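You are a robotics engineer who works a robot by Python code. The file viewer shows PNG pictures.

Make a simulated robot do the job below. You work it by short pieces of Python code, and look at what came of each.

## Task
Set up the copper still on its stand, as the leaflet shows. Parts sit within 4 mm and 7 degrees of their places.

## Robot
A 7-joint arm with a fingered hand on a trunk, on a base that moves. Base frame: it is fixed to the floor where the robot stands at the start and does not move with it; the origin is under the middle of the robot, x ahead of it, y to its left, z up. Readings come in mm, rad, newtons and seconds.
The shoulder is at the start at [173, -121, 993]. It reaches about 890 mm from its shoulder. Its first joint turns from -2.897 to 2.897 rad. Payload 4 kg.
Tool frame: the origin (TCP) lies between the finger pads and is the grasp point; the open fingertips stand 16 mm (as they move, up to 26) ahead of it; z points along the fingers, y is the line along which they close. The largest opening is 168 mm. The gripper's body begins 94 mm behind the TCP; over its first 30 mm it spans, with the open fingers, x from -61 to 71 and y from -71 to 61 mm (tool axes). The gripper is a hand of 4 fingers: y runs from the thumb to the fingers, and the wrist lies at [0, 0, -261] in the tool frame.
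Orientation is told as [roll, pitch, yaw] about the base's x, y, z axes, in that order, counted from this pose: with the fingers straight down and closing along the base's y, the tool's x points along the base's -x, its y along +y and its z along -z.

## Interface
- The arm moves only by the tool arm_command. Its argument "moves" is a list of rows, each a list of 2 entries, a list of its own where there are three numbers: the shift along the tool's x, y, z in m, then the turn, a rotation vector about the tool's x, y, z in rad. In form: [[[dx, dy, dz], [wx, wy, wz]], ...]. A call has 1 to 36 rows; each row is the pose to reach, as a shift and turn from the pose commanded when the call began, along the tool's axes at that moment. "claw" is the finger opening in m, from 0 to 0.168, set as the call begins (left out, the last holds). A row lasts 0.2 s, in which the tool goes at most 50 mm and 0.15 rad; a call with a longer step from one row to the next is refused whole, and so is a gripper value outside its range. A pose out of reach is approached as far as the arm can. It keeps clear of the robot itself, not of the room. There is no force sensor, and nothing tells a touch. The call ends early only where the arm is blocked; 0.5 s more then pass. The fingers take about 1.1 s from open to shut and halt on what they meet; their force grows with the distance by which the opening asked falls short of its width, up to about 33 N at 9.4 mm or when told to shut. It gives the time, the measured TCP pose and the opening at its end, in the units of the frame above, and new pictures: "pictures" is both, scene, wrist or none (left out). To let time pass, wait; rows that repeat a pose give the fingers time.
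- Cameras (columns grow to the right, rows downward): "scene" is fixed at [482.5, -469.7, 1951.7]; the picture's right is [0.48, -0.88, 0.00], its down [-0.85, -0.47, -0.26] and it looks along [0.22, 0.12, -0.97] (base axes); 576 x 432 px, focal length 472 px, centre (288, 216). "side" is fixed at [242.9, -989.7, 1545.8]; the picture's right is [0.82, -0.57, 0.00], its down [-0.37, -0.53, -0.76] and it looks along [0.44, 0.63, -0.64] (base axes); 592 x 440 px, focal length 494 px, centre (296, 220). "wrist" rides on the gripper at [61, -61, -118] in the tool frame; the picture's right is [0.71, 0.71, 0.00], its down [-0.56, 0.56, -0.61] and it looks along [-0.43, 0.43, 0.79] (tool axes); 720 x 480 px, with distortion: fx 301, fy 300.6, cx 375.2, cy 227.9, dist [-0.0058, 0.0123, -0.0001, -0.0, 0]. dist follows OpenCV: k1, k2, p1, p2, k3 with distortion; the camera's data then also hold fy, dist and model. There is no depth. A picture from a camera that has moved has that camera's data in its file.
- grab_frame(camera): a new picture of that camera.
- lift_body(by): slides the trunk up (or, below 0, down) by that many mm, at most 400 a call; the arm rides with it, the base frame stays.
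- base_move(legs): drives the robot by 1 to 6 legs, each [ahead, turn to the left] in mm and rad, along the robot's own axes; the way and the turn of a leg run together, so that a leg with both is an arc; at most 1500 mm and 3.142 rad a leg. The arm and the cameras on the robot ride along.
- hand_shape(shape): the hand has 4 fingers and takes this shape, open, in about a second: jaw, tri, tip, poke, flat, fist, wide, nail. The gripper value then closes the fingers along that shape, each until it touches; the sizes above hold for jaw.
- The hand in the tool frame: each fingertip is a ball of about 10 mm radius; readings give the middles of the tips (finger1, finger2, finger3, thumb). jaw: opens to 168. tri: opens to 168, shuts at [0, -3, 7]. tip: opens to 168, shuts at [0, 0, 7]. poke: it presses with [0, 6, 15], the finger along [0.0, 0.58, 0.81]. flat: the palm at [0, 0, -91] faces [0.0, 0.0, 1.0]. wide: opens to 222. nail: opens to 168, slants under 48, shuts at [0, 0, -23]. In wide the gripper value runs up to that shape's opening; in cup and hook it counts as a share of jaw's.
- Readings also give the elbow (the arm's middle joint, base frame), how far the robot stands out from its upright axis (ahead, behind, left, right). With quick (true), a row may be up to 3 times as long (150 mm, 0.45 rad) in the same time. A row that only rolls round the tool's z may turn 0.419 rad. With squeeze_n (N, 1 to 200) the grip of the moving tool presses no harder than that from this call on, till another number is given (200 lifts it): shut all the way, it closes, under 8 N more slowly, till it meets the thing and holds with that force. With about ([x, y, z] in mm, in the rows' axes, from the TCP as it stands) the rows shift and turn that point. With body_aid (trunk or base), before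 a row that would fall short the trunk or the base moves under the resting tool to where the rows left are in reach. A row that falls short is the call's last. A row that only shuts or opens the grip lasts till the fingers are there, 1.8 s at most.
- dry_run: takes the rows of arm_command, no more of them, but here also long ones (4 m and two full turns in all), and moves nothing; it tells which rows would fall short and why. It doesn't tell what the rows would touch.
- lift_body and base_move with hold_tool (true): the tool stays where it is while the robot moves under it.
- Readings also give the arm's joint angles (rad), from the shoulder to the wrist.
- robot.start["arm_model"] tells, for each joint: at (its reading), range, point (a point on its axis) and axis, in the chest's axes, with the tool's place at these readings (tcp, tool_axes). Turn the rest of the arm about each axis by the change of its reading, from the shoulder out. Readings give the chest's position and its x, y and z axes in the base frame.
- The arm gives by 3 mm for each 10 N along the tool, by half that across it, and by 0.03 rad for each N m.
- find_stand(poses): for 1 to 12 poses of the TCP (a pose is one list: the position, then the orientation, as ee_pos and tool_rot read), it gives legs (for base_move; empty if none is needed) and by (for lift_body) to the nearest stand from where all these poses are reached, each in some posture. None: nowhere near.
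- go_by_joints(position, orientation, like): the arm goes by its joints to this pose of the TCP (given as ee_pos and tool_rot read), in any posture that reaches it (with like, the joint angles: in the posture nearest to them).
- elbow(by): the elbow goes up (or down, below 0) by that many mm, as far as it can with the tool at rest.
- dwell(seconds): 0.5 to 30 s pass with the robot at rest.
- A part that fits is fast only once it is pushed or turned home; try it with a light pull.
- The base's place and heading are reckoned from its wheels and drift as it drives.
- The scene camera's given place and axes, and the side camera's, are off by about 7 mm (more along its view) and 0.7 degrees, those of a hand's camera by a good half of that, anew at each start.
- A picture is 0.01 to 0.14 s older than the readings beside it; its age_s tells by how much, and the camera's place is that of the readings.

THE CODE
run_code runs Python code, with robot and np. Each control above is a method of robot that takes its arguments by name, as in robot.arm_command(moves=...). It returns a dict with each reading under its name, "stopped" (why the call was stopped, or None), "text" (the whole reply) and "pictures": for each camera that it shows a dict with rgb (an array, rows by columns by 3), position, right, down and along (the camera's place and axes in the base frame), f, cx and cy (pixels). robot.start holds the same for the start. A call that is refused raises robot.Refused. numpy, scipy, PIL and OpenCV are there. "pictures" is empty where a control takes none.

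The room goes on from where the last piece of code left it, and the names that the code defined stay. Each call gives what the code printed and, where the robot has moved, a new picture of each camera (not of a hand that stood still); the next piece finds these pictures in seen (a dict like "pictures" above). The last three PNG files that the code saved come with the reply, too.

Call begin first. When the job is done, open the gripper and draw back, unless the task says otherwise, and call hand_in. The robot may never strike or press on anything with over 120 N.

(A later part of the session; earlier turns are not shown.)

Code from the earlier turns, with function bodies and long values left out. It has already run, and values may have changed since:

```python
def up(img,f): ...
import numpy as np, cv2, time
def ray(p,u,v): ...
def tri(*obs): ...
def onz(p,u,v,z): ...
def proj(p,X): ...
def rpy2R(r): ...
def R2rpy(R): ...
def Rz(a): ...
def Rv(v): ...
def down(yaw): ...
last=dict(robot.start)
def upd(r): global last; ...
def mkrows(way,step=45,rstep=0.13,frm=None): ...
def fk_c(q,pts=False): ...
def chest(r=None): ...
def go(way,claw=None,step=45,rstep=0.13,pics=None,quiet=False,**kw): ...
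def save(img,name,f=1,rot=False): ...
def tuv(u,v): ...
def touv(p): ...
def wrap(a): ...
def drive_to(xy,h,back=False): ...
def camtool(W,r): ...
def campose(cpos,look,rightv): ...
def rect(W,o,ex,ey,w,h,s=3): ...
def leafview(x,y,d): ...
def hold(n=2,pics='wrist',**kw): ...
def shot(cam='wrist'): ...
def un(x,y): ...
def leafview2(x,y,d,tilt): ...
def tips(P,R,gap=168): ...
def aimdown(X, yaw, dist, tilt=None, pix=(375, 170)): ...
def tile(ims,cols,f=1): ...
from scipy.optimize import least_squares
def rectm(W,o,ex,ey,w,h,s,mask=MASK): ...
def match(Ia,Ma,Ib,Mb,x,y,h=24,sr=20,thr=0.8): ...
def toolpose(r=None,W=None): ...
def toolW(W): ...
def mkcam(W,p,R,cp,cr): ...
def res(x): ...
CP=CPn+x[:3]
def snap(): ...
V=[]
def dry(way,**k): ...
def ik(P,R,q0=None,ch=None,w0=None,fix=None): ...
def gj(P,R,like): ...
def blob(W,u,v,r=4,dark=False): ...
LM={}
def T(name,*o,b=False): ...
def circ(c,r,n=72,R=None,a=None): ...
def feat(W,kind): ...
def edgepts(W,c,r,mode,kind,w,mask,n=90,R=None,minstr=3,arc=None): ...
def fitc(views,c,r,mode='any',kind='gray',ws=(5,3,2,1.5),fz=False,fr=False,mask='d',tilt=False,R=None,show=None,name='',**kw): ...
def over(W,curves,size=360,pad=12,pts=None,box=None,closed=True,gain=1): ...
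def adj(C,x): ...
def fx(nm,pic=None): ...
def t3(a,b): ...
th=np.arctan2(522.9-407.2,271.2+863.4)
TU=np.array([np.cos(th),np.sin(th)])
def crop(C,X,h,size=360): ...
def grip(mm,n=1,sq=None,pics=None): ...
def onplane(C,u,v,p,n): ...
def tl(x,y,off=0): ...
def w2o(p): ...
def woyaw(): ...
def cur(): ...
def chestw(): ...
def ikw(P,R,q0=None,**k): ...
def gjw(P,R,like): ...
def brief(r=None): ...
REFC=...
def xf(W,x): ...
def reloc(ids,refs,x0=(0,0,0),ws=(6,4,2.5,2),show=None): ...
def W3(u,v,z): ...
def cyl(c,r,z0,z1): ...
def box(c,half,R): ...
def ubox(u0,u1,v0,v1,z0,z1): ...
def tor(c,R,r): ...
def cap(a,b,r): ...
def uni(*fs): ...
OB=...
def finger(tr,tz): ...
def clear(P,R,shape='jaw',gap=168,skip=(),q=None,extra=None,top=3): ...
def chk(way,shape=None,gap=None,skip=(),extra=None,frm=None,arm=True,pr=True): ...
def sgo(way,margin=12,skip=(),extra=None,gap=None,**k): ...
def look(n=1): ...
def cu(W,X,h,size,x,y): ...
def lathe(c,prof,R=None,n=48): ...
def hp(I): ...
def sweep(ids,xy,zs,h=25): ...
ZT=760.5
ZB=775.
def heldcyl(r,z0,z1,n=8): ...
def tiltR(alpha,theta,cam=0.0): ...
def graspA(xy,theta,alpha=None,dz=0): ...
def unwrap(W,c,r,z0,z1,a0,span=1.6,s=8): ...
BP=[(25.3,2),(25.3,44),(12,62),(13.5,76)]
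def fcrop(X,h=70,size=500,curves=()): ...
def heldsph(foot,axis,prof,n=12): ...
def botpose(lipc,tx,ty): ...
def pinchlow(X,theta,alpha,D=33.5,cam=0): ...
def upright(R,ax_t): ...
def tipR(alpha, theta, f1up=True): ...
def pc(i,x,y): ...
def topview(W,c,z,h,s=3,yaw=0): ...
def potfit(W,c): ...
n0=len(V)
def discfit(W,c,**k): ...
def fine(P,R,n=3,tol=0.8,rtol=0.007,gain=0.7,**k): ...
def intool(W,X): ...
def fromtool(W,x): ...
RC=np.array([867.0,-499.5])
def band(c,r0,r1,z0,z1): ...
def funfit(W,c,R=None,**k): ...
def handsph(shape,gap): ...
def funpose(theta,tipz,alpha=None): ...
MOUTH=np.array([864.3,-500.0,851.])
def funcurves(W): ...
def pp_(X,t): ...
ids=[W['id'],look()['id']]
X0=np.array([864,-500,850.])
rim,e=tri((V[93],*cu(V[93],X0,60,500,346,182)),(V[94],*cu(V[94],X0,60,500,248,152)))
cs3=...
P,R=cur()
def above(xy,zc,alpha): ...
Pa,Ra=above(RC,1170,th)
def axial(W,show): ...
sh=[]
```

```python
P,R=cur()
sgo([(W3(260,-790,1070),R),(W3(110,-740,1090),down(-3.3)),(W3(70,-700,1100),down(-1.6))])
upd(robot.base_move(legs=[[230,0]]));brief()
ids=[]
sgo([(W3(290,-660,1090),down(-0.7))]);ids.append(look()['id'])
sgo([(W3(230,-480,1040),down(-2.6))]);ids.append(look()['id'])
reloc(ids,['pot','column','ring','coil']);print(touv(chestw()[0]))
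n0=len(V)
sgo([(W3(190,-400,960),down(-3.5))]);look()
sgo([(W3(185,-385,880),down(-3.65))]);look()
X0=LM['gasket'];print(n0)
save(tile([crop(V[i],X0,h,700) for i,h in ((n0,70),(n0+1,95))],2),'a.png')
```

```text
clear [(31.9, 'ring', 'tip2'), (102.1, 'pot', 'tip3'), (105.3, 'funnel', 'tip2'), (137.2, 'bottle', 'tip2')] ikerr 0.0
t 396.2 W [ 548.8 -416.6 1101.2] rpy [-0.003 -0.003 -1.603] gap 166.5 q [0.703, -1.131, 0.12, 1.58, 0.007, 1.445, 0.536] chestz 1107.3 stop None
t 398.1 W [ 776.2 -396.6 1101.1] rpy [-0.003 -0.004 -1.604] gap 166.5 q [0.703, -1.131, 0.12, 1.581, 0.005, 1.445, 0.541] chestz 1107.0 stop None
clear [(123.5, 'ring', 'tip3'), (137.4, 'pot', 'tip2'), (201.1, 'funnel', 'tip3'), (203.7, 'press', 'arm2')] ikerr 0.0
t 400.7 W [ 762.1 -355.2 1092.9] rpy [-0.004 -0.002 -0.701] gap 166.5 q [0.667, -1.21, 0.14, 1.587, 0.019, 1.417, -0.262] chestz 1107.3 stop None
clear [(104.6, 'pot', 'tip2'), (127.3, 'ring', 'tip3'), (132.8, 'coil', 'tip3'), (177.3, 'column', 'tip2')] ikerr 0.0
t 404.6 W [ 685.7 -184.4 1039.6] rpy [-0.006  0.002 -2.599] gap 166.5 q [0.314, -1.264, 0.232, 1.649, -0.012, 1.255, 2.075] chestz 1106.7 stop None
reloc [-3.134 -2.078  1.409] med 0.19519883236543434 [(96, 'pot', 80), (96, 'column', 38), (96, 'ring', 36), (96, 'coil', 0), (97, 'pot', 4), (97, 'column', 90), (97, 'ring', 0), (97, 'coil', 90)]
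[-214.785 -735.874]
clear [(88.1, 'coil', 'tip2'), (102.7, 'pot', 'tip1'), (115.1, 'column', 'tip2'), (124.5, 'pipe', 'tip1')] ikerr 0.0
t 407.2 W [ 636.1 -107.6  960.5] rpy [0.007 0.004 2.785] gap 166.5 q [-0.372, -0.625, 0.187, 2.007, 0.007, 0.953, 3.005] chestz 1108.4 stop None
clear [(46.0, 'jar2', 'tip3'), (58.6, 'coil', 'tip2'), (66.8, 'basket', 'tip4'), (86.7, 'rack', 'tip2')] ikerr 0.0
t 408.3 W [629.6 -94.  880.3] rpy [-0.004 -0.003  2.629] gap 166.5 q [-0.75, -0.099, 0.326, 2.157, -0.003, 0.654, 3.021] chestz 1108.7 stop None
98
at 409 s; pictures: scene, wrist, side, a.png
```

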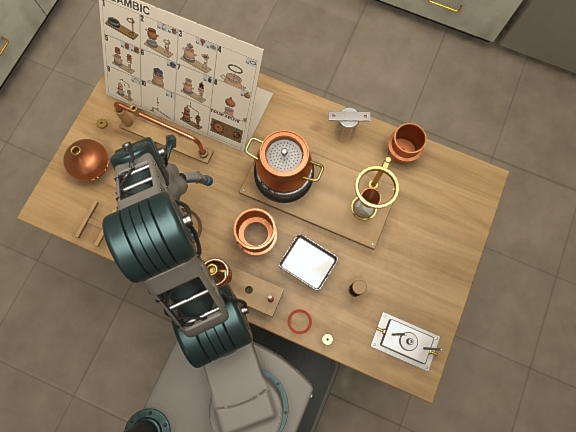

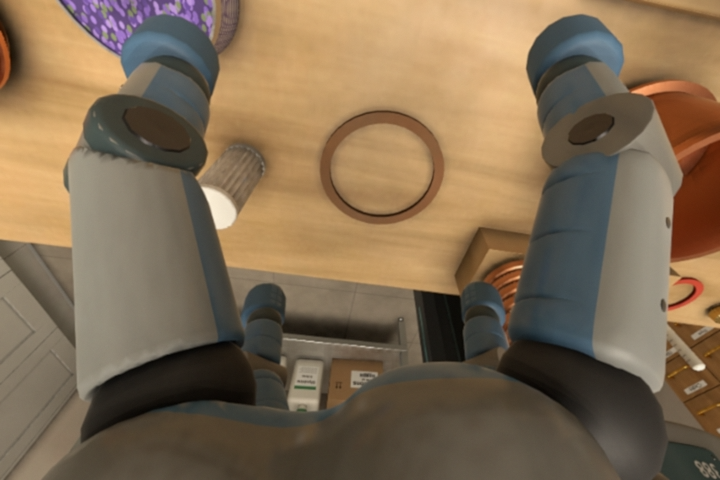

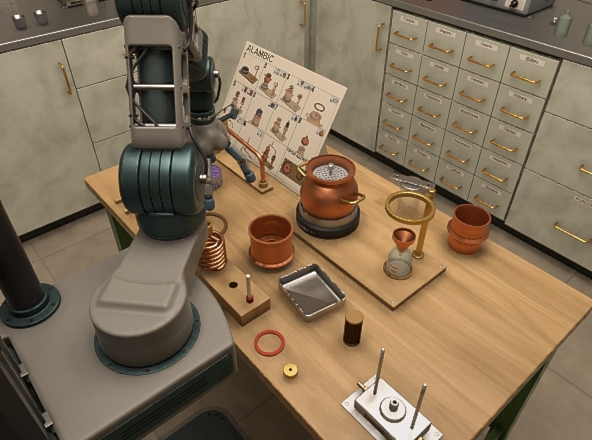

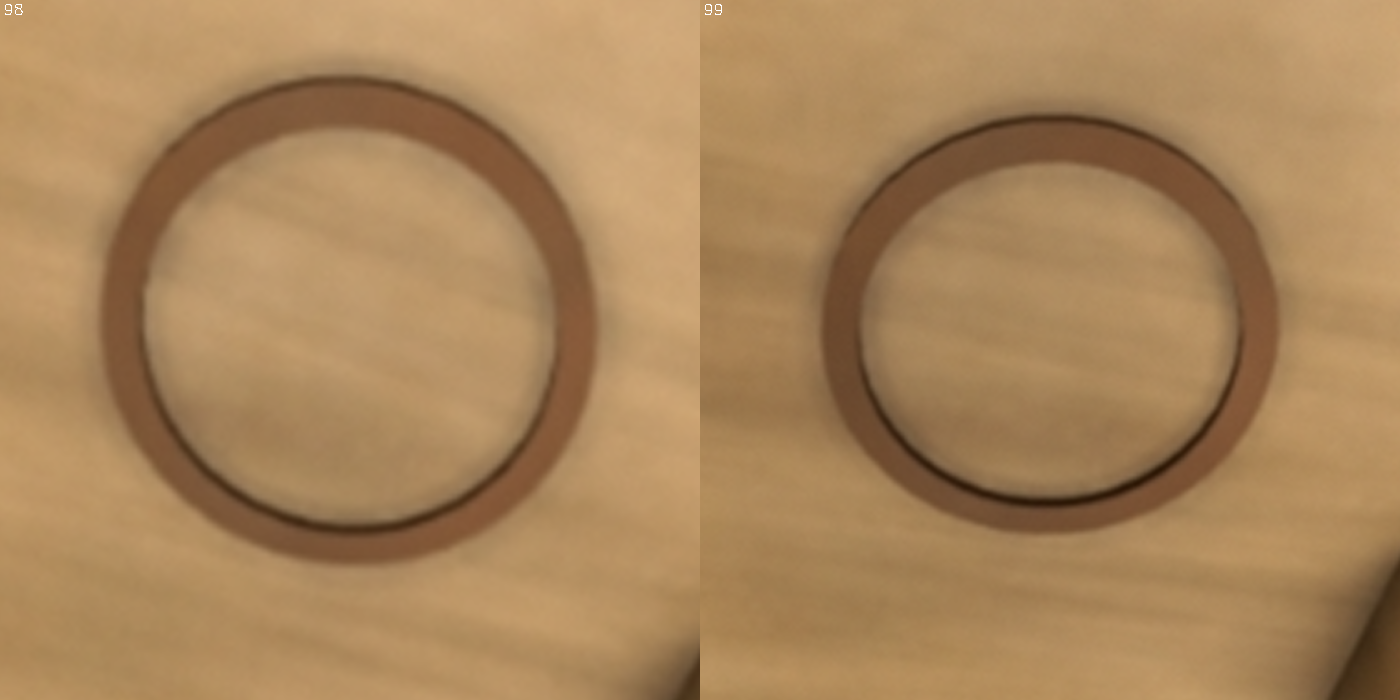

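```python
ids=[98,99,13,12,11]
go_,ro=fitc([98,99],[593.5,-111,764],53.5,'up','gray',ws=(3,2,1),name='outer top far',arc=('far',1.5))
gi,ri=fitc([98,99],[593.5,-111,764],45.5,'dn','gray',ws=(3,2,1),name='inner top near',arc=('near',1.5))
gb,rb=fitc([98,99],[593.5,-111,760.5],45.5,'dn','gray',ws=(3,2,1),name='inner bottom far',arc=('far',1.4))
def fitring(views,c,h=4,ri=45.5,ro=53.5,fixed=False):
    x=np.array([*c,h,ri,ro],float);x0=x.copy()
    spec=[(lambda x:(x[:3],x[5]),'up',('far',1.3)),(lambda x:(x[:3],x[4]),'dn',('near',1.3)),(lambda x:(x[:3]-[0,0,x[3]],x[4]),'dn',('far',1.2)),(lambda x:(x[:3]-[0,0,x[3]],x[5]),'up',('near',1.2))]
    for w in (3,2,1.2):
        E=[(W,s[0],edgepts(W,*s[0](x),s[1],'gray',w,None,arc=s[2])) for W in views for s in spec]
        s_=least_squares(lambda x:np.concatenate([((proj(W,circ(*g(x),a=e[0]))-e[1])*e[2]).sum(1) for W,g,e in E if len(e[0])]+[(x-x0)[3:]*(100 if fixed else .001)]),x,loss='cauchy',f_scale=.4);x=s_.x
    print('ring top centre',x[:3].round(2),'h,ri,ro',x[3:].round(2),'med',np.median(np.abs(s_.fun)).round(2));return x
GX=fitring([V[98],V[99]],[593.5,-111,764]);fitring([V[i] for i in (98,99,12,11,13)],GX[:3])
for xy in ((595,-110),(660,-90),(560,-20)): sweep([98,99,12,11,13],xy,np.arange(752,770,.5),20)
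```

```text
outer top far c [ 596.75 -110.34  770.51] r 51.98  n [43, 43] med px 0.09
inner top near c [ 599.73 -109.33  776.57] r 42.43  n [43, 40] med px 0.10
inner bottom far c [ 596.85 -110.33  767.22] r 43.19  n [40, 40] med px 0.04
ring top centre [ 597.49 -110.09  771.91] h,ri,ro [ 3.92 43.33 51.78] med 0.13
ring top centre [ 594.03 -111.31  764.96] h,ri,ro [ 4.3  44.48 53.11] med 0.27
(595, -110) z 765.0 ncc 0.85 4
(660, -90) z 765.0 ncc 0.84 5
(560, -20) z 752.0 ncc 0.40 4
at 409 s; pictures: none, as the robot has not moved
```

```python
Rg=down(-0.85)
sgo([(W3(170,-400,930),down(-2.3))]);sgo([(W3(150,-400,900),Rg)]);Wa_=look()
GX=fitring([V[98],V[99],Wa_],[594,-111,765],4.2,44.5,53.1)
GC=GX[:3].copy()
grip(126,1)
sgo([(np.array([*GC[:2],800.]),Rg,20)],margin=8);fine(np.array([*GC[:2],795.]),Rg)
W=look();print(last['fingertips'])
save(over(W,[circ(GC,GX[4]),circ(GC,GX[5])],size=700,pad=30),'a.png')
```

```text
clear [(52.7, 'jar2', 'tip3'), (58.1, 'coil', 'tip2'), (63.3, 'column', 'tip2'), (68.5, 'basket', 'tip4')] ikerr 0.0
t 411.3 W [ 617.5 -109.2  929.5] rpy [-0.002  0.002 -2.303] gap 166.5 q [-0.569, -0.379, 0.159, 2.171, -0.003, 0.81, 1.768] chestz 1108.6 stop None
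clear [(48.8, 'coil', 'tip4'), (59.2, 'jar2', 'tip1'), (62.2, 'column', 'tip3'), (91.8, 'pipe', 'tip2')] ikerr 0.0
t 414.2 W [ 597.2 -110.6  900. ] rpy [ 0.002 -0.002 -0.845] gap 166.5 q [-0.414, -0.667, 0.241, 2.189, 0.003, 0.712, 0.44] chestz 1108.6 stop None
ring top centre [ 594.65 -110.66  765.98] h,ri,ro [ 4.02 44.31 52.95] med 0.38
clear [(23.0, 'table', 'tip1'), (32.4, 'jar2', 'dist1'), (52.0, 'rack', 'tip4'), (54.4, 'coil', 'prox4')] ikerr 0.0
t 417.9 W [ 593.5 -111.1  799.5] rpy [ 0.001 -0.001 -0.849] gap 125.9 q [-0.426, -0.658, 0.552, 2.208, 0.002, 0.382, 0.447] chestz 1108.7 stop None
fine err [ 0.9 -0.2 -0. ] [ 0. -2.  0.] gap 125.9 n 2
[[71.9, -0.1, 7.1], [-0.4, 72.4, 5.6], [-72.2, 0.0, 6.7], [0.1, -72.9, 5.8]]
at 420 s; pictures: scene, wrist, side, a.png
```

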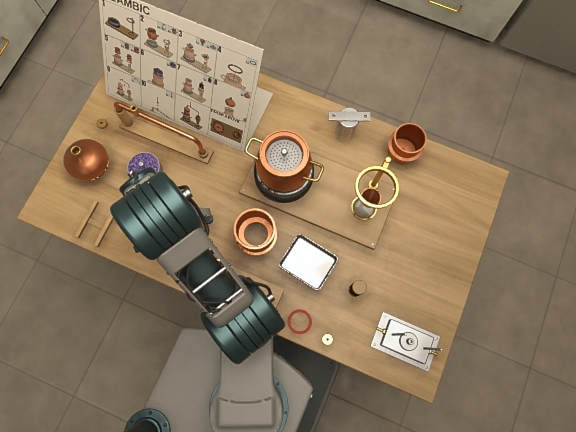

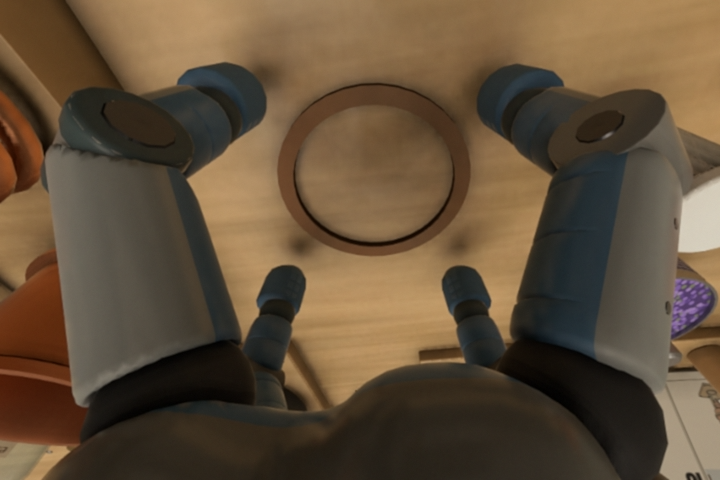

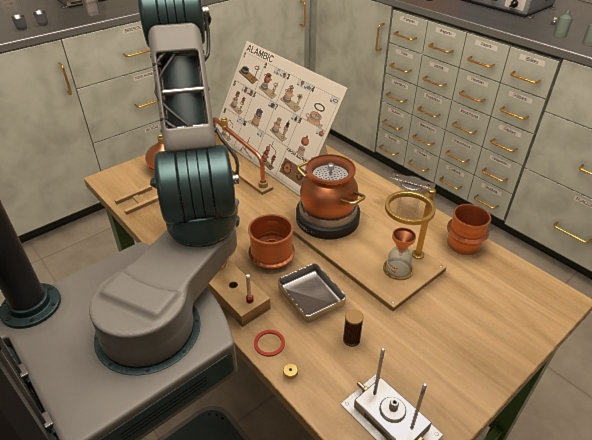

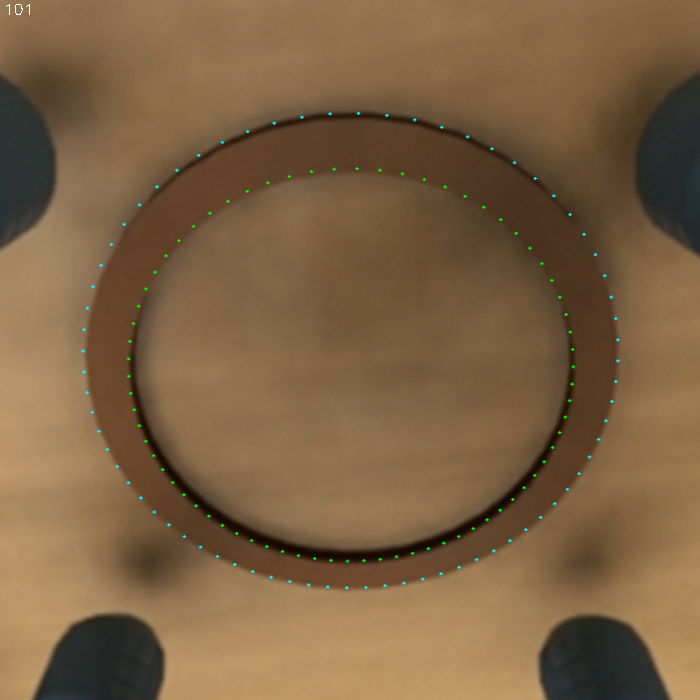

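```python
gx=fitring([W],GC,4.0,44.4,53.1,fixed=True);GC=gx[:3].copy()
grip(114,2)
go([(np.array([*GC[:2],781.]),Rg,4)]);fine(np.array([*GC[:2],781.]),Rg)
def nudge(d,n=2,**k):
    p,R=cur();row=[(R.T@np.array(d,float)/1000).tolist(),[0,0,0]]
    return upd(robot.arm_command(moves=[row]*n,**k))
for i in range(5):
    nudge([0,0,-1.2]);print(cur()[0].round(1),last['stopped'],[t[2] for t in last['fingertips']],last['finger_gap'])
W=look();gx=fitring([W],GC,4.0,44.4,53.1,fixed=True);print(intool(W,gx[:3]))
```

```text
ring top centre [ 595.7  -110.46  765.18] h,ri,ro [ 4.  44.4 53.1] med 0.12
t 421.7 W [ 594.3 -109.9  781.5] rpy [-0.009 -0.001 -0.85 ] gap 113.3 q [-0.429, -0.648, 0.623, 2.178, -0.003, 0.347, 0.443] chestz 1108.6 stop None
fine err [-0.3 -0.2  0.3] [-1. -1.  1.] gap 113.3 n 2
[ 596.5 -110.5  780.2] None [7.3, 5.9, 7.4, 6.0] 113.3
[ 595.2 -110.7  778.3] None [7.3, 5.9, 7.4, 6.0] 113.3
[ 595.3 -110.8  777.9] None [7.3, 5.9, 7.4, 6.0] 113.3
[ 596.1 -110.9  776.7] None [6.2, 5.9, 7.4, 6.0] 113.2
[ 595.6 -110.9  776.4] None [7.0, 5.9, 7.4, 6.0] 113.0
ring top centre [ 595.66 -111.05  764.79] h,ri,ro [ 4.  44.4 53.1] med 0.16
[-0.352  0.175 11.237]
at 426 s; pictures: scene, wrist, side
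```

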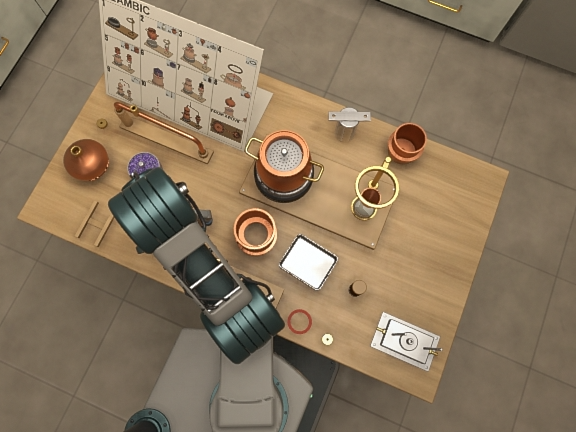

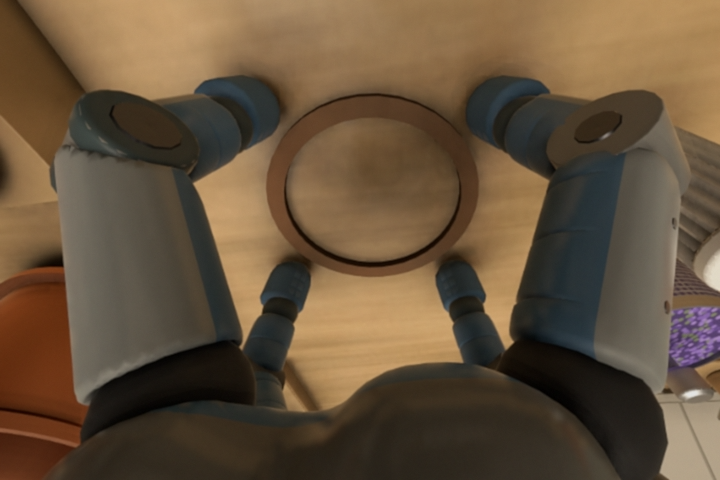

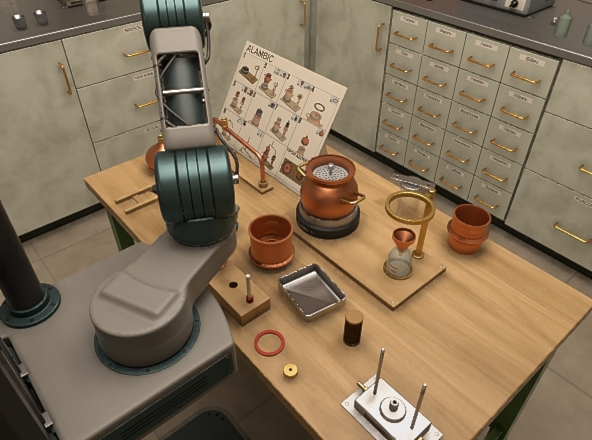

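```python
nudge([0,0,-1.0]);print(cur()[0].round(1))
grip(90,4,sq=5);print(cur()[0].round(1),last['finger_gap'],last['fingertips'])
W1=snap();gx=fitring([W1],GC,4.0,44.4,53.1,fixed=True);print(intool(W1,gx[:3]))
P,R=cur();go([(P+[0,0,6],R,2),(P+[0,0,14],R,4)]);hold(5,None);print(last['finger_gap'],last['fingertips'])
W=snap()
save(tile([over(w,[circ(fromtool(w,intool(W1,gx[:3])),r) for r in (44.4,53.1)],size=600,pad=40) for w in (W1,W)],2),'a.png')
```

```text
[ 595.6 -110.6  776.7]
[ 594.7 -109.6  777.3] 95.1 [[57.3, -0.2, 6.9], [0.2, 56.6, 7.3], [-58.0, -0.8, 7.1], [-0.4, -56.7, 6.2]]
ring top centre [ 595.61 -109.66  764.79] h,ri,ro [ 4.  44.4 53.1] med 0.16
[-0.581  0.672 12.097]
t 429.0 W [ 595.5 -110.3  789.1] rpy [ 0.004  0.002 -0.847] gap 90.4 q [-0.426, -0.653, 0.593, 2.194, 0.0, 0.349, 0.44] chestz 1108.6 stop None
90.3 [[54.3, 0.2, 7.0], [-0.3, 54.9, 6.6], [-54.9, -0.2, 6.5], [-0.1, -55.1, 7.0]]
at 430 s; pictures: scene, wrist, side, a.png
```

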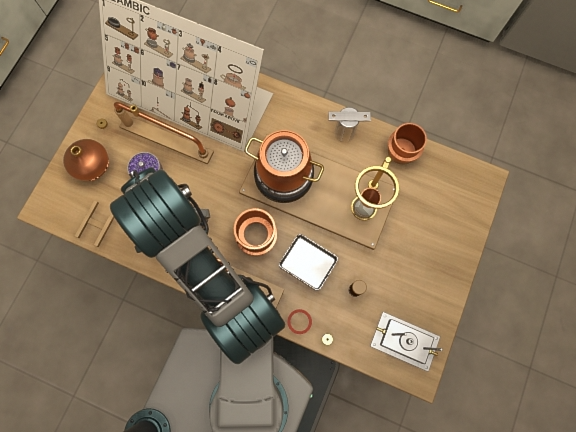

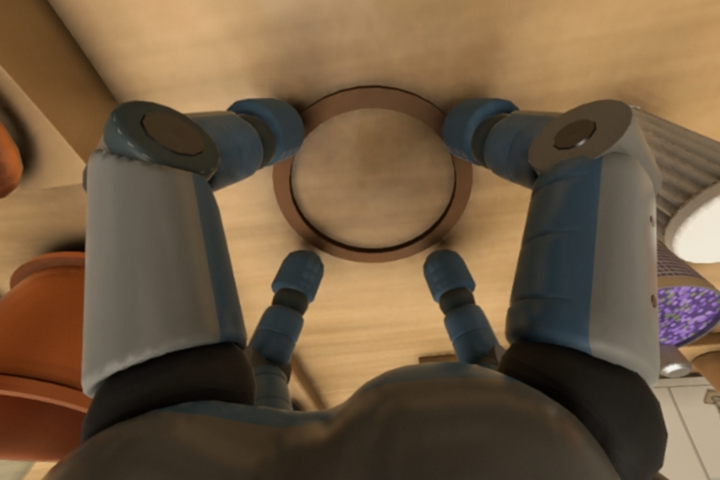

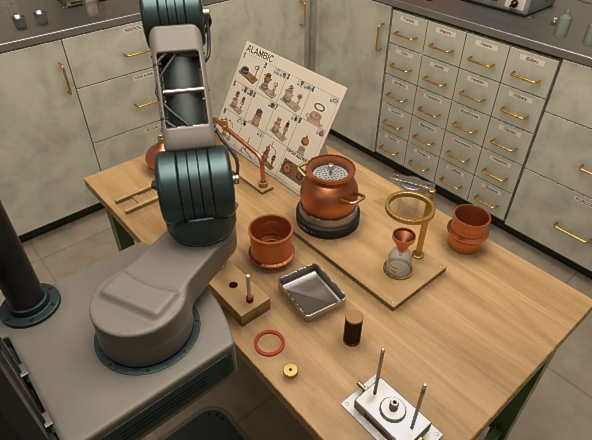

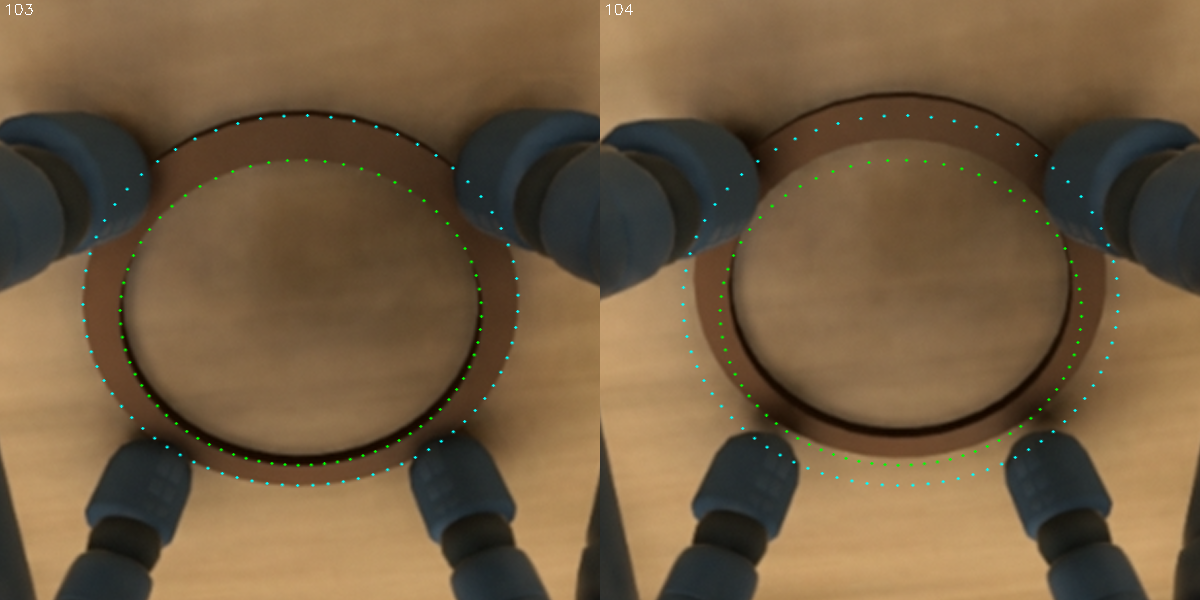

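```python
P,R=cur();go([(P+[0,0,60],R,15)])
gx=fitring([look()],GC,4.0,44.4,53.1,fixed=True);GC=gx[:3].copy();GC[2]=764.8
OB['basket']=uni(cyl([679,49.5],43,ZT,800),cyl([679,49.5],8,ZT,819))
def nailpose(c,beta,tilt=0.,flip=False,zt=770.0):
    rad=np.array([np.cos(beta),np.sin(beta),0]);X=np.array([c[0],c[1],zt])+rad*48.7
    R=Rv(rad*tilt)@down(beta-np.pi/2+(np.pi if flip else 0));return X+R[:,2]*23,R
for b in range(0,360,15):
    P_,R_=nailpose(GC,th+np.radians(b));print(b,clear(P_,R_,'nail',24,skip=('table',),top=2))
```

```text
t 431.5 W [ 595.4 -110.1  848.9] rpy [ 0.005  0.002 -0.848] gap 90.3 q [-0.424, -0.656, 0.389, 2.217, 0.0, 0.531, 0.442] chestz 1108.6 stop None
ring top centre [ 595.23 -110.52  765.29] h,ri,ro [ 4.  44.4 53.1] med 0.11
0 [(-1.0, 'column', 'tip3'), (5.0, 'basket', 'tip1')]
15 [(4.3, 'jar2', 'dist1'), (18.5, 'column', 'tip3')]
30 [(-24.6, 'jar2', 'dist1'), (30.8, 'board', 'tip3')]
45 [(-6.7, 'jar2', 'prox1'), (9.0, 'basket', 'prox2')]
60 [(2.1, 'basket', 'prox2'), (14.3, 'jar2', 'prox1')]
75 [(13.5, 'jar2', 'prox2'), (19.3, 'basket', 'prox2')]
90 [(-15.6, 'jar2', 'prox2'), (48.5, 'basket', 'prox2')]
105 [(-12.8, 'jar2', 'prox2'), (19.4, 'basket', 'tip3')]
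120 [(-3.0, 'basket', 'tip3'), (16.1, 'jar2', 'prox2')]
135 [(2.0, 'basket', 'tip3'), (12.6, 'jar2', 'prox3')]
150 [(-9.0, 'jar2', 'prox3'), (11.8, 'rack', 'tip1')]
165 [(-22.0, 'jar2', 'dist3'), (-10.2, 'rack', 'tip1')]
180 [(-16.1, 'rack', 'dist1'), (3.9, 'coil', 'dist1')]
195 [(12.5, 'rack', 'dist1'), (21.0, 'coil', 'dist1')]
210 [(1.9, 'column', 'tip1'), (31.4, 'rack', 'prox2')]
225 [(0.5, 'column', 'tip1'), (6.7, 'rack', 'prox2')]
240 [(-5.0, 'coil', 'prox2'), (-4.7, 'rack', 'dist2')]
255 [(1.9, 'rack', 'prox2'), (5.9, 'coil', 'prox2')]
270 [(18.9, 'column', 'prox2'), (32.1, 'rack', 'prox2')]
285 [(6.6, 'column', 'prox2'), (15.7, 'rack', 'tip3')]
300 [(-8.5, 'rack', 'tip3'), (6.9, 'coil', 'dist3')]
315 [(-16.9, 'rack', 'tip3'), (5.4, 'coil', 'dist3')]
330 [(13.3, 'rack', 'tip3'), (15.3, 'basket', 'tip1')]
345 [(-4.3, 'basket', 'tip1'), (4.2, 'column', 'tip3')]
at 432 s; pictures: scene, wrist, side
```

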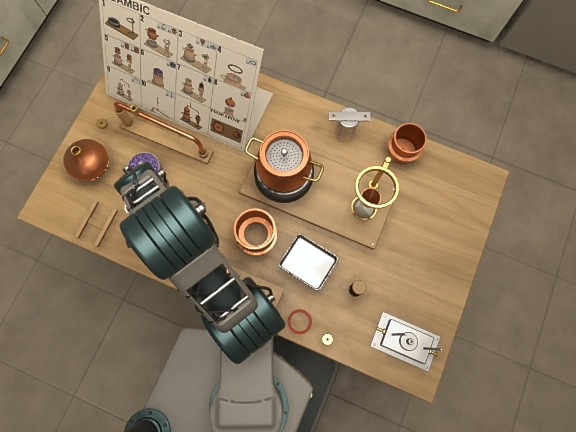

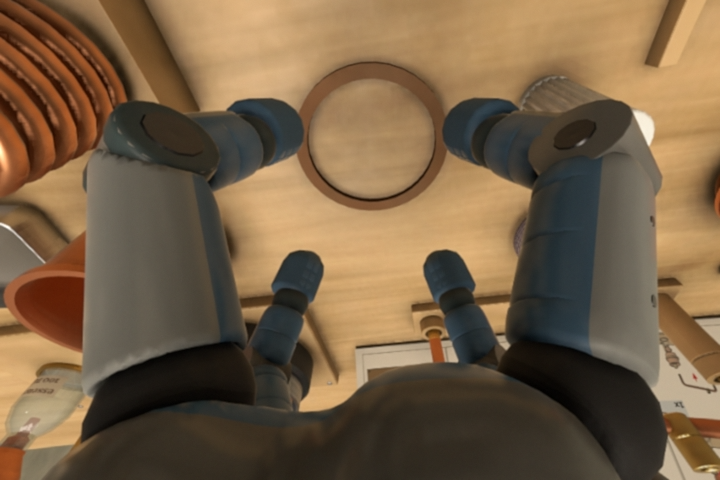

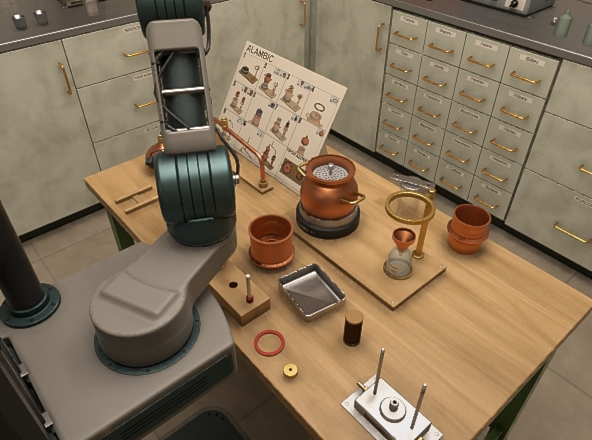

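```python
Rg=down(th-np.pi/4)
grip(112,2)
sgo([(np.array([*GC[:2],790.]),Rg,15),(np.array([*GC[:2],778.0]),Rg,4)],skip=('table',),margin=8);fine(np.array([*GC[:2],777.8]),Rg)
grip(100,2);print(last['fingertips'])
gv=touv(GC)[1]
sgo([(W3(60,gv,777.8),Rg,5)],skip=('table',),margin=8)
W=look();gx=fitring([W],[*tuv(61,gv),764.8],4.0,44.4,53.1,fixed=True);print(touv(gx[:3]))
edge=np.array([W3(0,v,ZT) for v in np.arange(gv-80,gv+81,4)])
save(over(W,[circ(gx[:3],44.4),circ(gx[:3],53.1),edge],size=800,pad=20),'a.png')
```

```text
clear [(38.7, 'jar2', 'tip1'), (44.1, 'rack', 'dist4'), (47.1, 'coil', 'prox4'), (56.4, 'basket', 'dist2')] ikerr 0.0
t 434.7 W [ 595.7 -111.3  778.2] rpy [-0.003  0.    -0.688] gap 113.2 q [-0.414, -0.668, 0.637, 2.175, 0.0, 0.333, 0.286] chestz 1108.6 stop None
fine err [ 0.3 -0.3  0.2] [-2.  2. -4.] gap 113.2 n 1
[[58.9, -0.7, 7.7], [0.7, 60.1, 6.6], [-60.5, -0.6, 6.7], [-0.3, -60.3, 7.0]]
clear [(30.6, 'jar2', 'prox2'), (46.0, 'coil', 'prox4'), (46.8, 'rack', 'dist4'), (62.0, 'basket', 'prox2')] ikerr 0.0
t 441.1 W [ 507.2 -119.4  777.2] rpy [ 0.    -0.002 -0.678] gap 100.7 q [-0.539, -0.778, 0.562, 2.372, 0.002, 0.209, 0.511] chestz 1108.6 stop None
ring top centre [ 507.25 -119.26  764.57] h,ri,ro [ 4.  44.4 53.1] med 0.17
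[  60.138 -398.415]
at 441 s; pictures: scene, wrist, side, a.png
```

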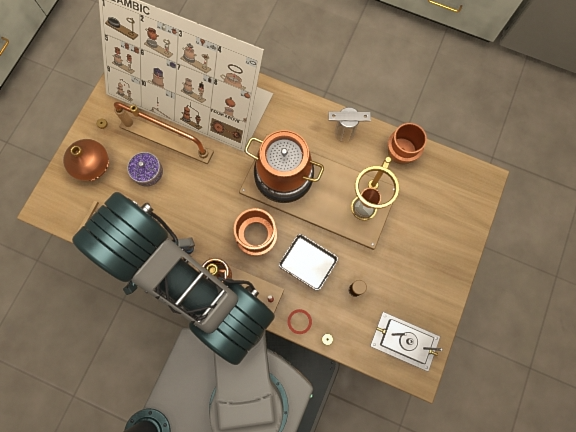

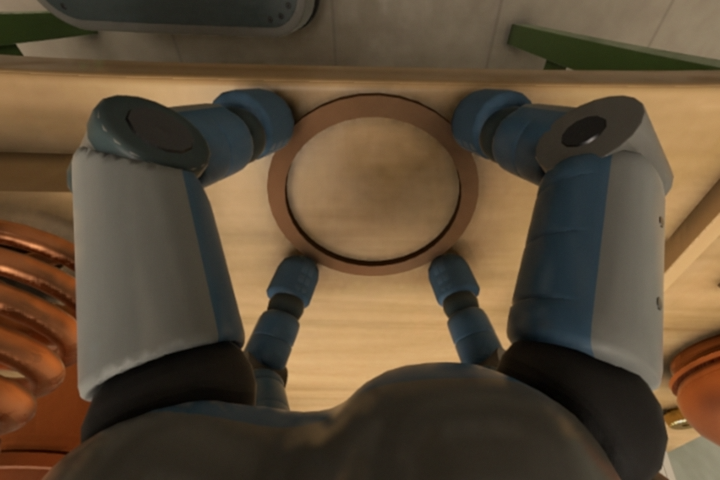

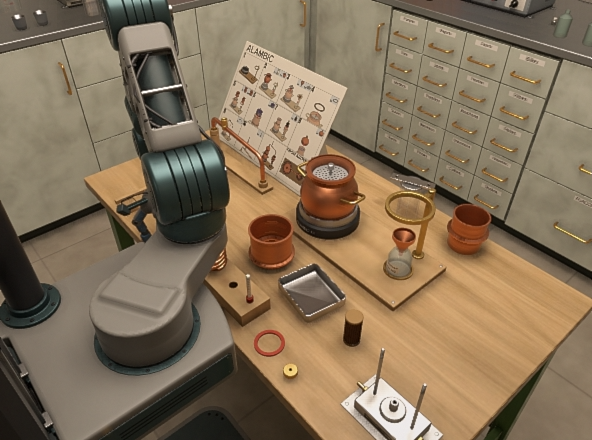

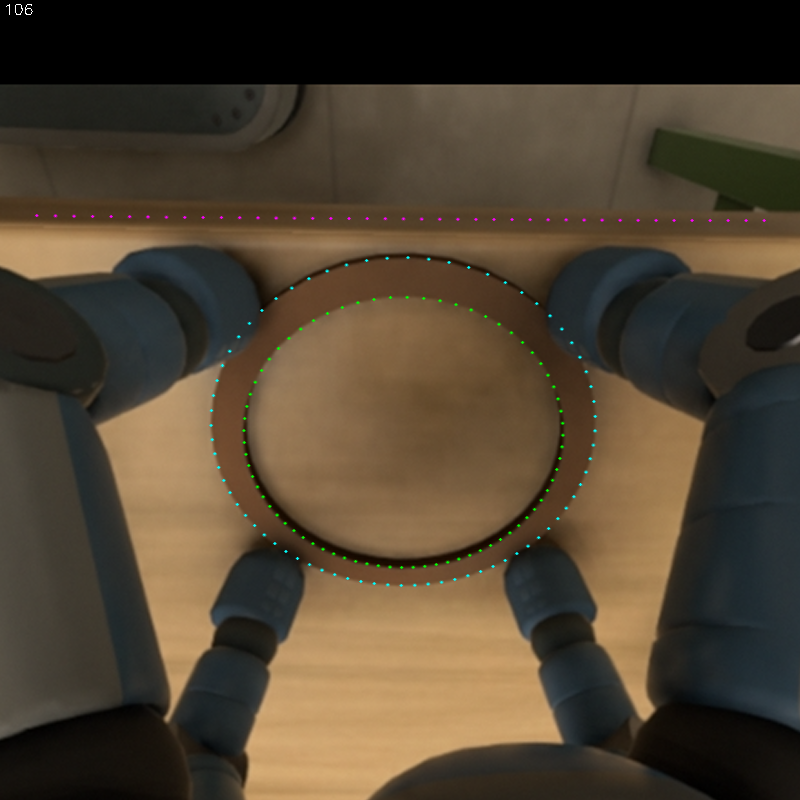

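```python
import inspect
print(brief())
print(cur())
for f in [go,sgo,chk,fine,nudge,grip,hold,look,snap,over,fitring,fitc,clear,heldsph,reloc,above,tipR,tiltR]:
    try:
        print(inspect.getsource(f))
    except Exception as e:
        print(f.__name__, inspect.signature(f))
```

```text
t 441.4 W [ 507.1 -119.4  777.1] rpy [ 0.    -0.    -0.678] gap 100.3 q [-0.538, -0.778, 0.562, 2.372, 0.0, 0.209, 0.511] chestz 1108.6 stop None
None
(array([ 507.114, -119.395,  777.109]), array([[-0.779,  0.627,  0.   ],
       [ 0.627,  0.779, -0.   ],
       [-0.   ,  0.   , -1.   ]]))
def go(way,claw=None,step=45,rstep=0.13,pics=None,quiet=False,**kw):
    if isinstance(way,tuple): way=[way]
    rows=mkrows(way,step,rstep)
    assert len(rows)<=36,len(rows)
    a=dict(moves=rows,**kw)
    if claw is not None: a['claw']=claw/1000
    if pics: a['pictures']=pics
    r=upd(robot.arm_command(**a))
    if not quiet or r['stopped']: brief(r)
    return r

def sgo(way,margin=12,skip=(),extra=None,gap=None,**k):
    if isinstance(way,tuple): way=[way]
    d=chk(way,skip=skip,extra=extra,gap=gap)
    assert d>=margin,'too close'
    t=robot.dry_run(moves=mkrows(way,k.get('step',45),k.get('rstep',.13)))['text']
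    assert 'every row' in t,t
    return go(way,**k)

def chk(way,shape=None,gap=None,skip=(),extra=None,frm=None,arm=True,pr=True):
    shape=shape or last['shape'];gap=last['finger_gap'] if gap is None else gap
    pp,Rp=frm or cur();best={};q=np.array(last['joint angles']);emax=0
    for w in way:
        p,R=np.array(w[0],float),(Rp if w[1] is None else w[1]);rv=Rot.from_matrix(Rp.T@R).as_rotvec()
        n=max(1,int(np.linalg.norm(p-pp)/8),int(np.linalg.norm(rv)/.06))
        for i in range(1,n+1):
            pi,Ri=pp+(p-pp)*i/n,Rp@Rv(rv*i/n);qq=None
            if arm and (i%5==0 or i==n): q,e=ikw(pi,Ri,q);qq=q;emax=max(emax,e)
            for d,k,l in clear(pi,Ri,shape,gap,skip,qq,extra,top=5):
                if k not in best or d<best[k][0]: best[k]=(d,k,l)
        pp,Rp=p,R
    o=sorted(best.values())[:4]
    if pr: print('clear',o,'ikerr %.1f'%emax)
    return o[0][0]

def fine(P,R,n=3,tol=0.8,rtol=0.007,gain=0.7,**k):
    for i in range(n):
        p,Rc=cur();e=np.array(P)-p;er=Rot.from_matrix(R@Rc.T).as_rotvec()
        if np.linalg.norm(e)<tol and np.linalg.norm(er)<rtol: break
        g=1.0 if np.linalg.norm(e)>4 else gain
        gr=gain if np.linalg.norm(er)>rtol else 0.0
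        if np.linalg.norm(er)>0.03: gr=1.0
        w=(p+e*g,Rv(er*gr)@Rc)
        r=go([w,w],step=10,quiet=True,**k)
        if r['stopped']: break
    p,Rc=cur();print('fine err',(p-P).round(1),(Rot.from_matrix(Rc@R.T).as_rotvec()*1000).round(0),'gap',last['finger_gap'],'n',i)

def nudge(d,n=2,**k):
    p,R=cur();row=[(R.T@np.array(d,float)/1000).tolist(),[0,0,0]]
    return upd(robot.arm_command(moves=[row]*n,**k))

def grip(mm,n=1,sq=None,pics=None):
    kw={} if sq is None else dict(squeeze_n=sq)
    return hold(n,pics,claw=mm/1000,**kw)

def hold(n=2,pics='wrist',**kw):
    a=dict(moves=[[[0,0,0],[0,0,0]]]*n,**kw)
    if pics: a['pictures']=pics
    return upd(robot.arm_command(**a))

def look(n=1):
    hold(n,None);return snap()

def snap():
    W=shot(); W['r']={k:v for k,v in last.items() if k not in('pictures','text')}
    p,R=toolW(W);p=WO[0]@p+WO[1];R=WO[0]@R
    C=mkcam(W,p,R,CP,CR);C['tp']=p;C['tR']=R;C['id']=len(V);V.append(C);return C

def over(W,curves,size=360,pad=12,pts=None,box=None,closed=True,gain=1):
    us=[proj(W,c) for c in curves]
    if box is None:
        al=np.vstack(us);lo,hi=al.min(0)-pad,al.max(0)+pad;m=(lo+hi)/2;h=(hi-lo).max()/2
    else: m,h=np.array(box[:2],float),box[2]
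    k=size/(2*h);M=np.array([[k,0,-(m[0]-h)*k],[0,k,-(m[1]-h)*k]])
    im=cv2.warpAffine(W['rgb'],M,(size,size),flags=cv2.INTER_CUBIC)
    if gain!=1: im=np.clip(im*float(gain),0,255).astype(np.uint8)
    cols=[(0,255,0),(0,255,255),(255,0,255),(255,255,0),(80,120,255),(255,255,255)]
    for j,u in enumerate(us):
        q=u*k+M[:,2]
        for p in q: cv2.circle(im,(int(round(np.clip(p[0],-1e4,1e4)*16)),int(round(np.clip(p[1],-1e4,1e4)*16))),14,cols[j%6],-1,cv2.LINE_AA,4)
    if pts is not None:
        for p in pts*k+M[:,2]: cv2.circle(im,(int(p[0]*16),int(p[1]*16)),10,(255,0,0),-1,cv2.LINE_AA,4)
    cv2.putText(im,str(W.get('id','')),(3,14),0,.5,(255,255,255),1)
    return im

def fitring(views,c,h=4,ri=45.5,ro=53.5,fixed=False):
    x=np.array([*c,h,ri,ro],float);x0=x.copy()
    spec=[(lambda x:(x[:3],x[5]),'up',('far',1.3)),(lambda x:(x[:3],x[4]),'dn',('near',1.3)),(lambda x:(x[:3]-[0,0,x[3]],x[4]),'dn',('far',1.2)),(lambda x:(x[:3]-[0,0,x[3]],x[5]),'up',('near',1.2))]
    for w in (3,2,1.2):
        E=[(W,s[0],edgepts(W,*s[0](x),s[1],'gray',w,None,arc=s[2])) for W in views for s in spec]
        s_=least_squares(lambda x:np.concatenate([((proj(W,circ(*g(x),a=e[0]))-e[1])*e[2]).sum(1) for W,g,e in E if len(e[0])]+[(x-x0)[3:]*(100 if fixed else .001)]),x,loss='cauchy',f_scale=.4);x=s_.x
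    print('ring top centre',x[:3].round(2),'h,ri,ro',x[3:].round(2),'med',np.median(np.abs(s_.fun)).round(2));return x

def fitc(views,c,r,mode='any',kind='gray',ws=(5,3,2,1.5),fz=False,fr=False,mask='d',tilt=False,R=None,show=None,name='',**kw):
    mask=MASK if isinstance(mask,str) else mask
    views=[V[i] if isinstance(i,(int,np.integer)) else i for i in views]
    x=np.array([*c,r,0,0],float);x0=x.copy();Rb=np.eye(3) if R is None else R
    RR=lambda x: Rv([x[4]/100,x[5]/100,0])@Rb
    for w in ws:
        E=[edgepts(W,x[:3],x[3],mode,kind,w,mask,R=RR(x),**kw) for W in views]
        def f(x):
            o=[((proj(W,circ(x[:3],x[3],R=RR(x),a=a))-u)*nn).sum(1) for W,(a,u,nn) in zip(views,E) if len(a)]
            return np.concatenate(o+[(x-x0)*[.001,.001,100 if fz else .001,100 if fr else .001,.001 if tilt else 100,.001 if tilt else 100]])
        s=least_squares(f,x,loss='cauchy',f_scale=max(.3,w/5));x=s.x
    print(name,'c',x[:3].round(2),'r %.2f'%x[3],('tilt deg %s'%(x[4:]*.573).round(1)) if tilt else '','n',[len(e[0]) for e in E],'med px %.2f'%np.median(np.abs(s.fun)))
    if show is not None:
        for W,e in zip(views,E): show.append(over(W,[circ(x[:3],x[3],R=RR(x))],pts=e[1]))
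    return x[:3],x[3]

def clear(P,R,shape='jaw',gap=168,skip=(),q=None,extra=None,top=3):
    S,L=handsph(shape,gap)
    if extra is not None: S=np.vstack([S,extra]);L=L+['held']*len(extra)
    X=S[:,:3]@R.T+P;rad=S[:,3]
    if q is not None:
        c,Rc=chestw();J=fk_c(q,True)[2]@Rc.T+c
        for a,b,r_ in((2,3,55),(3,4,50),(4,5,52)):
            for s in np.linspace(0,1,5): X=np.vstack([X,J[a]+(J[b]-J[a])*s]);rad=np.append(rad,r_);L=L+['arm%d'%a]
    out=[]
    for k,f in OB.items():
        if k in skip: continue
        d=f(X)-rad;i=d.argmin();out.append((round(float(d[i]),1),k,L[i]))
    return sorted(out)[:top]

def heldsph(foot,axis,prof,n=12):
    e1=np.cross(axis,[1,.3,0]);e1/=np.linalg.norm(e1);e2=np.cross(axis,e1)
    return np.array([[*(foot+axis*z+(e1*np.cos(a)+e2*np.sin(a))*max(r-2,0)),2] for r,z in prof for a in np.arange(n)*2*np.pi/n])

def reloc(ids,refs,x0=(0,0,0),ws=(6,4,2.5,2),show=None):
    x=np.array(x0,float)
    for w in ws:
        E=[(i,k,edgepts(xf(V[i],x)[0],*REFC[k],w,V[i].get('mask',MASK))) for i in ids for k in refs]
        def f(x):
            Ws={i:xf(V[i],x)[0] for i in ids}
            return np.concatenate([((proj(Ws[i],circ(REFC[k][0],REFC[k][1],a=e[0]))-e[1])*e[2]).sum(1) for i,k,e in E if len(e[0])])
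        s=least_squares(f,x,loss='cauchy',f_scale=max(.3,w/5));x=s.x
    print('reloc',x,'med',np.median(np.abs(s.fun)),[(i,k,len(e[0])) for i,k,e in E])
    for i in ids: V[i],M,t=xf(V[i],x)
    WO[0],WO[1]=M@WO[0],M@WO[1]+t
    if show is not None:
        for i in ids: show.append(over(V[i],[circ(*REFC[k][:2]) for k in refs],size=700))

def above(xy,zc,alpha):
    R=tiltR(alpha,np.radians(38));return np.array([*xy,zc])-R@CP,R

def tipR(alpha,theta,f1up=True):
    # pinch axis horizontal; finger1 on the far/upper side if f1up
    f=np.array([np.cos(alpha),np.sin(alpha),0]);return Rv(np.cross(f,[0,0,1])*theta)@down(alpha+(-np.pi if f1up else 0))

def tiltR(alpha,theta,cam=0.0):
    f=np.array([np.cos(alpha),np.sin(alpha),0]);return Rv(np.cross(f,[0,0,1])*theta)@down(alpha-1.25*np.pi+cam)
at 441 s; pictures: none, as the robot has not moved
```

```python
W=snap()
print(gx,gv,tuv if not callable(tuv) else '', W3(0,gv,ZT))
edge=np.array([W3(0,v,ZT) for v in np.arange(gv-200,gv+200,5)])
gc=W3(60.1,gv,ZT+4)
save(over(W,[edge,circ(gc,53.1),circ(gc,44.4)],size=900,box=(360,240,360)),'a.png')
print(last['text'])
```

```text
[ 507.246 -119.259  764.573    4.      44.4     53.1  ] -398.65037530196616  [ 447.442 -125.594  760.5  ]
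time: 441.4
ee_pos: [488.6, -123.4, 776.7]
tool_rot: [0.001, 0.0, -0.665]
finger_gap: 100.3
shape: jaw
fingertips: [[60.0, -0.1, 7.1], [0.7, 60.1, 6.6], [-58.3, -0.5, 6.1], [-0.3, -60.3, 7.0]]
joint angles: [-0.538, -0.778, 0.562, 2.372, 0.0, 0.209, 0.511]
elbow: [472.8, -217.4, 1312.5]
joints allow a turn about the tool's z of: [2.793, -3.491]
trunk travel left (down, up): [-592.0, -2.0]
robot x, y, heading: [254.1, -488.5, 0.093]
stands out: [344.0, 262.0, 416.0, 267.0]
chest position: [254.1, -488.7, 1108.6]
chest axes: [[0.9952, 0.0976, 0.0], [-0.0976, 0.9952, -0.0002], [0.0, 0.0002, 1.0]]
at 441 s; pictures: a.png
```

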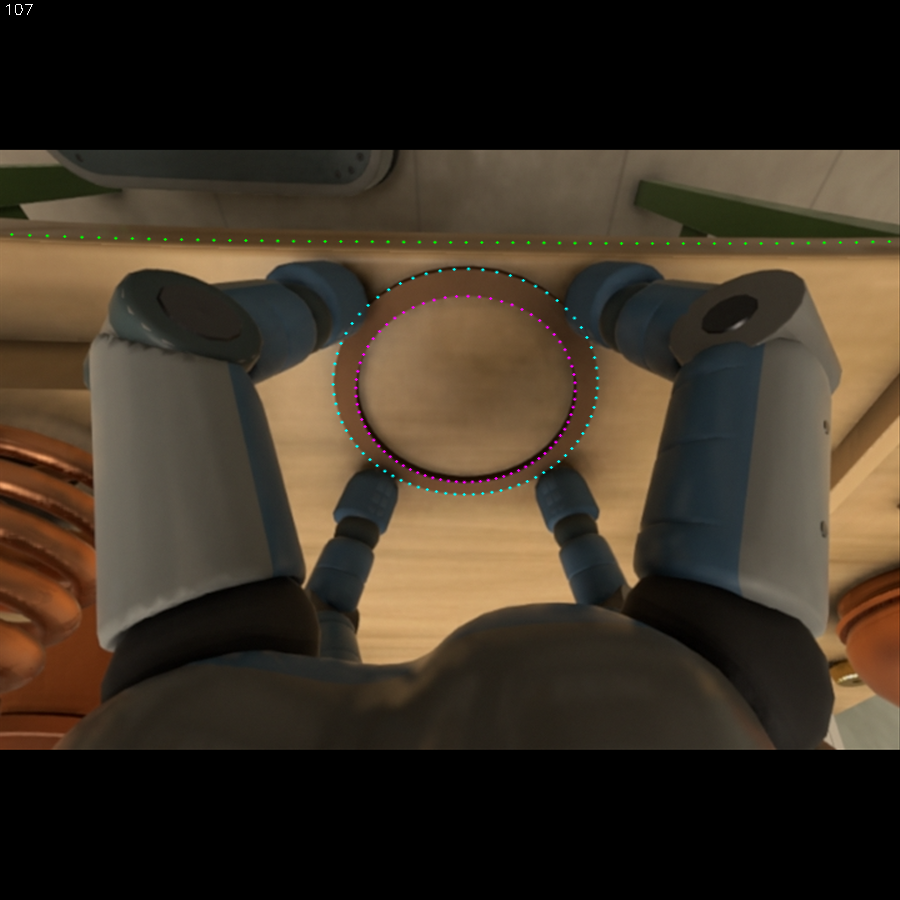

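```python
grip(104,2)
p,R=cur();print(touv(p) if callable(touv) else '')
P=W3(26,gv,777.9)
sgo([(np.array([p[0],p[1],777.9]),Rg,5),(P,Rg,4),(P,Rg,4)],skip=('table',),margin=5)
W=look()
print(touv(cur()[0]))
gx=fitring([W],W3(28,gv,ZT+4),4.0,44.4,53.1,fixed=True)
print(touv(gx[:3]))
save(over(W,[edge,circ(gx[:3],53.1),circ(gx[:3],44.4)],size=900,box=(360,240,260)),'a.png')
```

```text
[  60.122 -398.563]
clear [(33.1, 'jar2', 'prox2'), (46.0, 'coil', 'prox3'), (46.0, 'rack', 'dist3'), (97.9, 'column', 'prox3')] ikerr 0.0
t 444.6 W [ 473.1 -122.3  778.2] rpy [-0.    -0.003 -0.687] gap 104.3 q [-0.574, -0.86, 0.538, 2.417, 0.002, 0.188, 0.635] chestz 1106.9 stop None
[  26.145 -398.308]
ring top centre [ 475.52 -122.35  765.23] h,ri,ro [ 4.  44.4 53.1] med 0.2
[  28.26  -398.269]
at 445 s; pictures: scene, wrist, side, a.png
```

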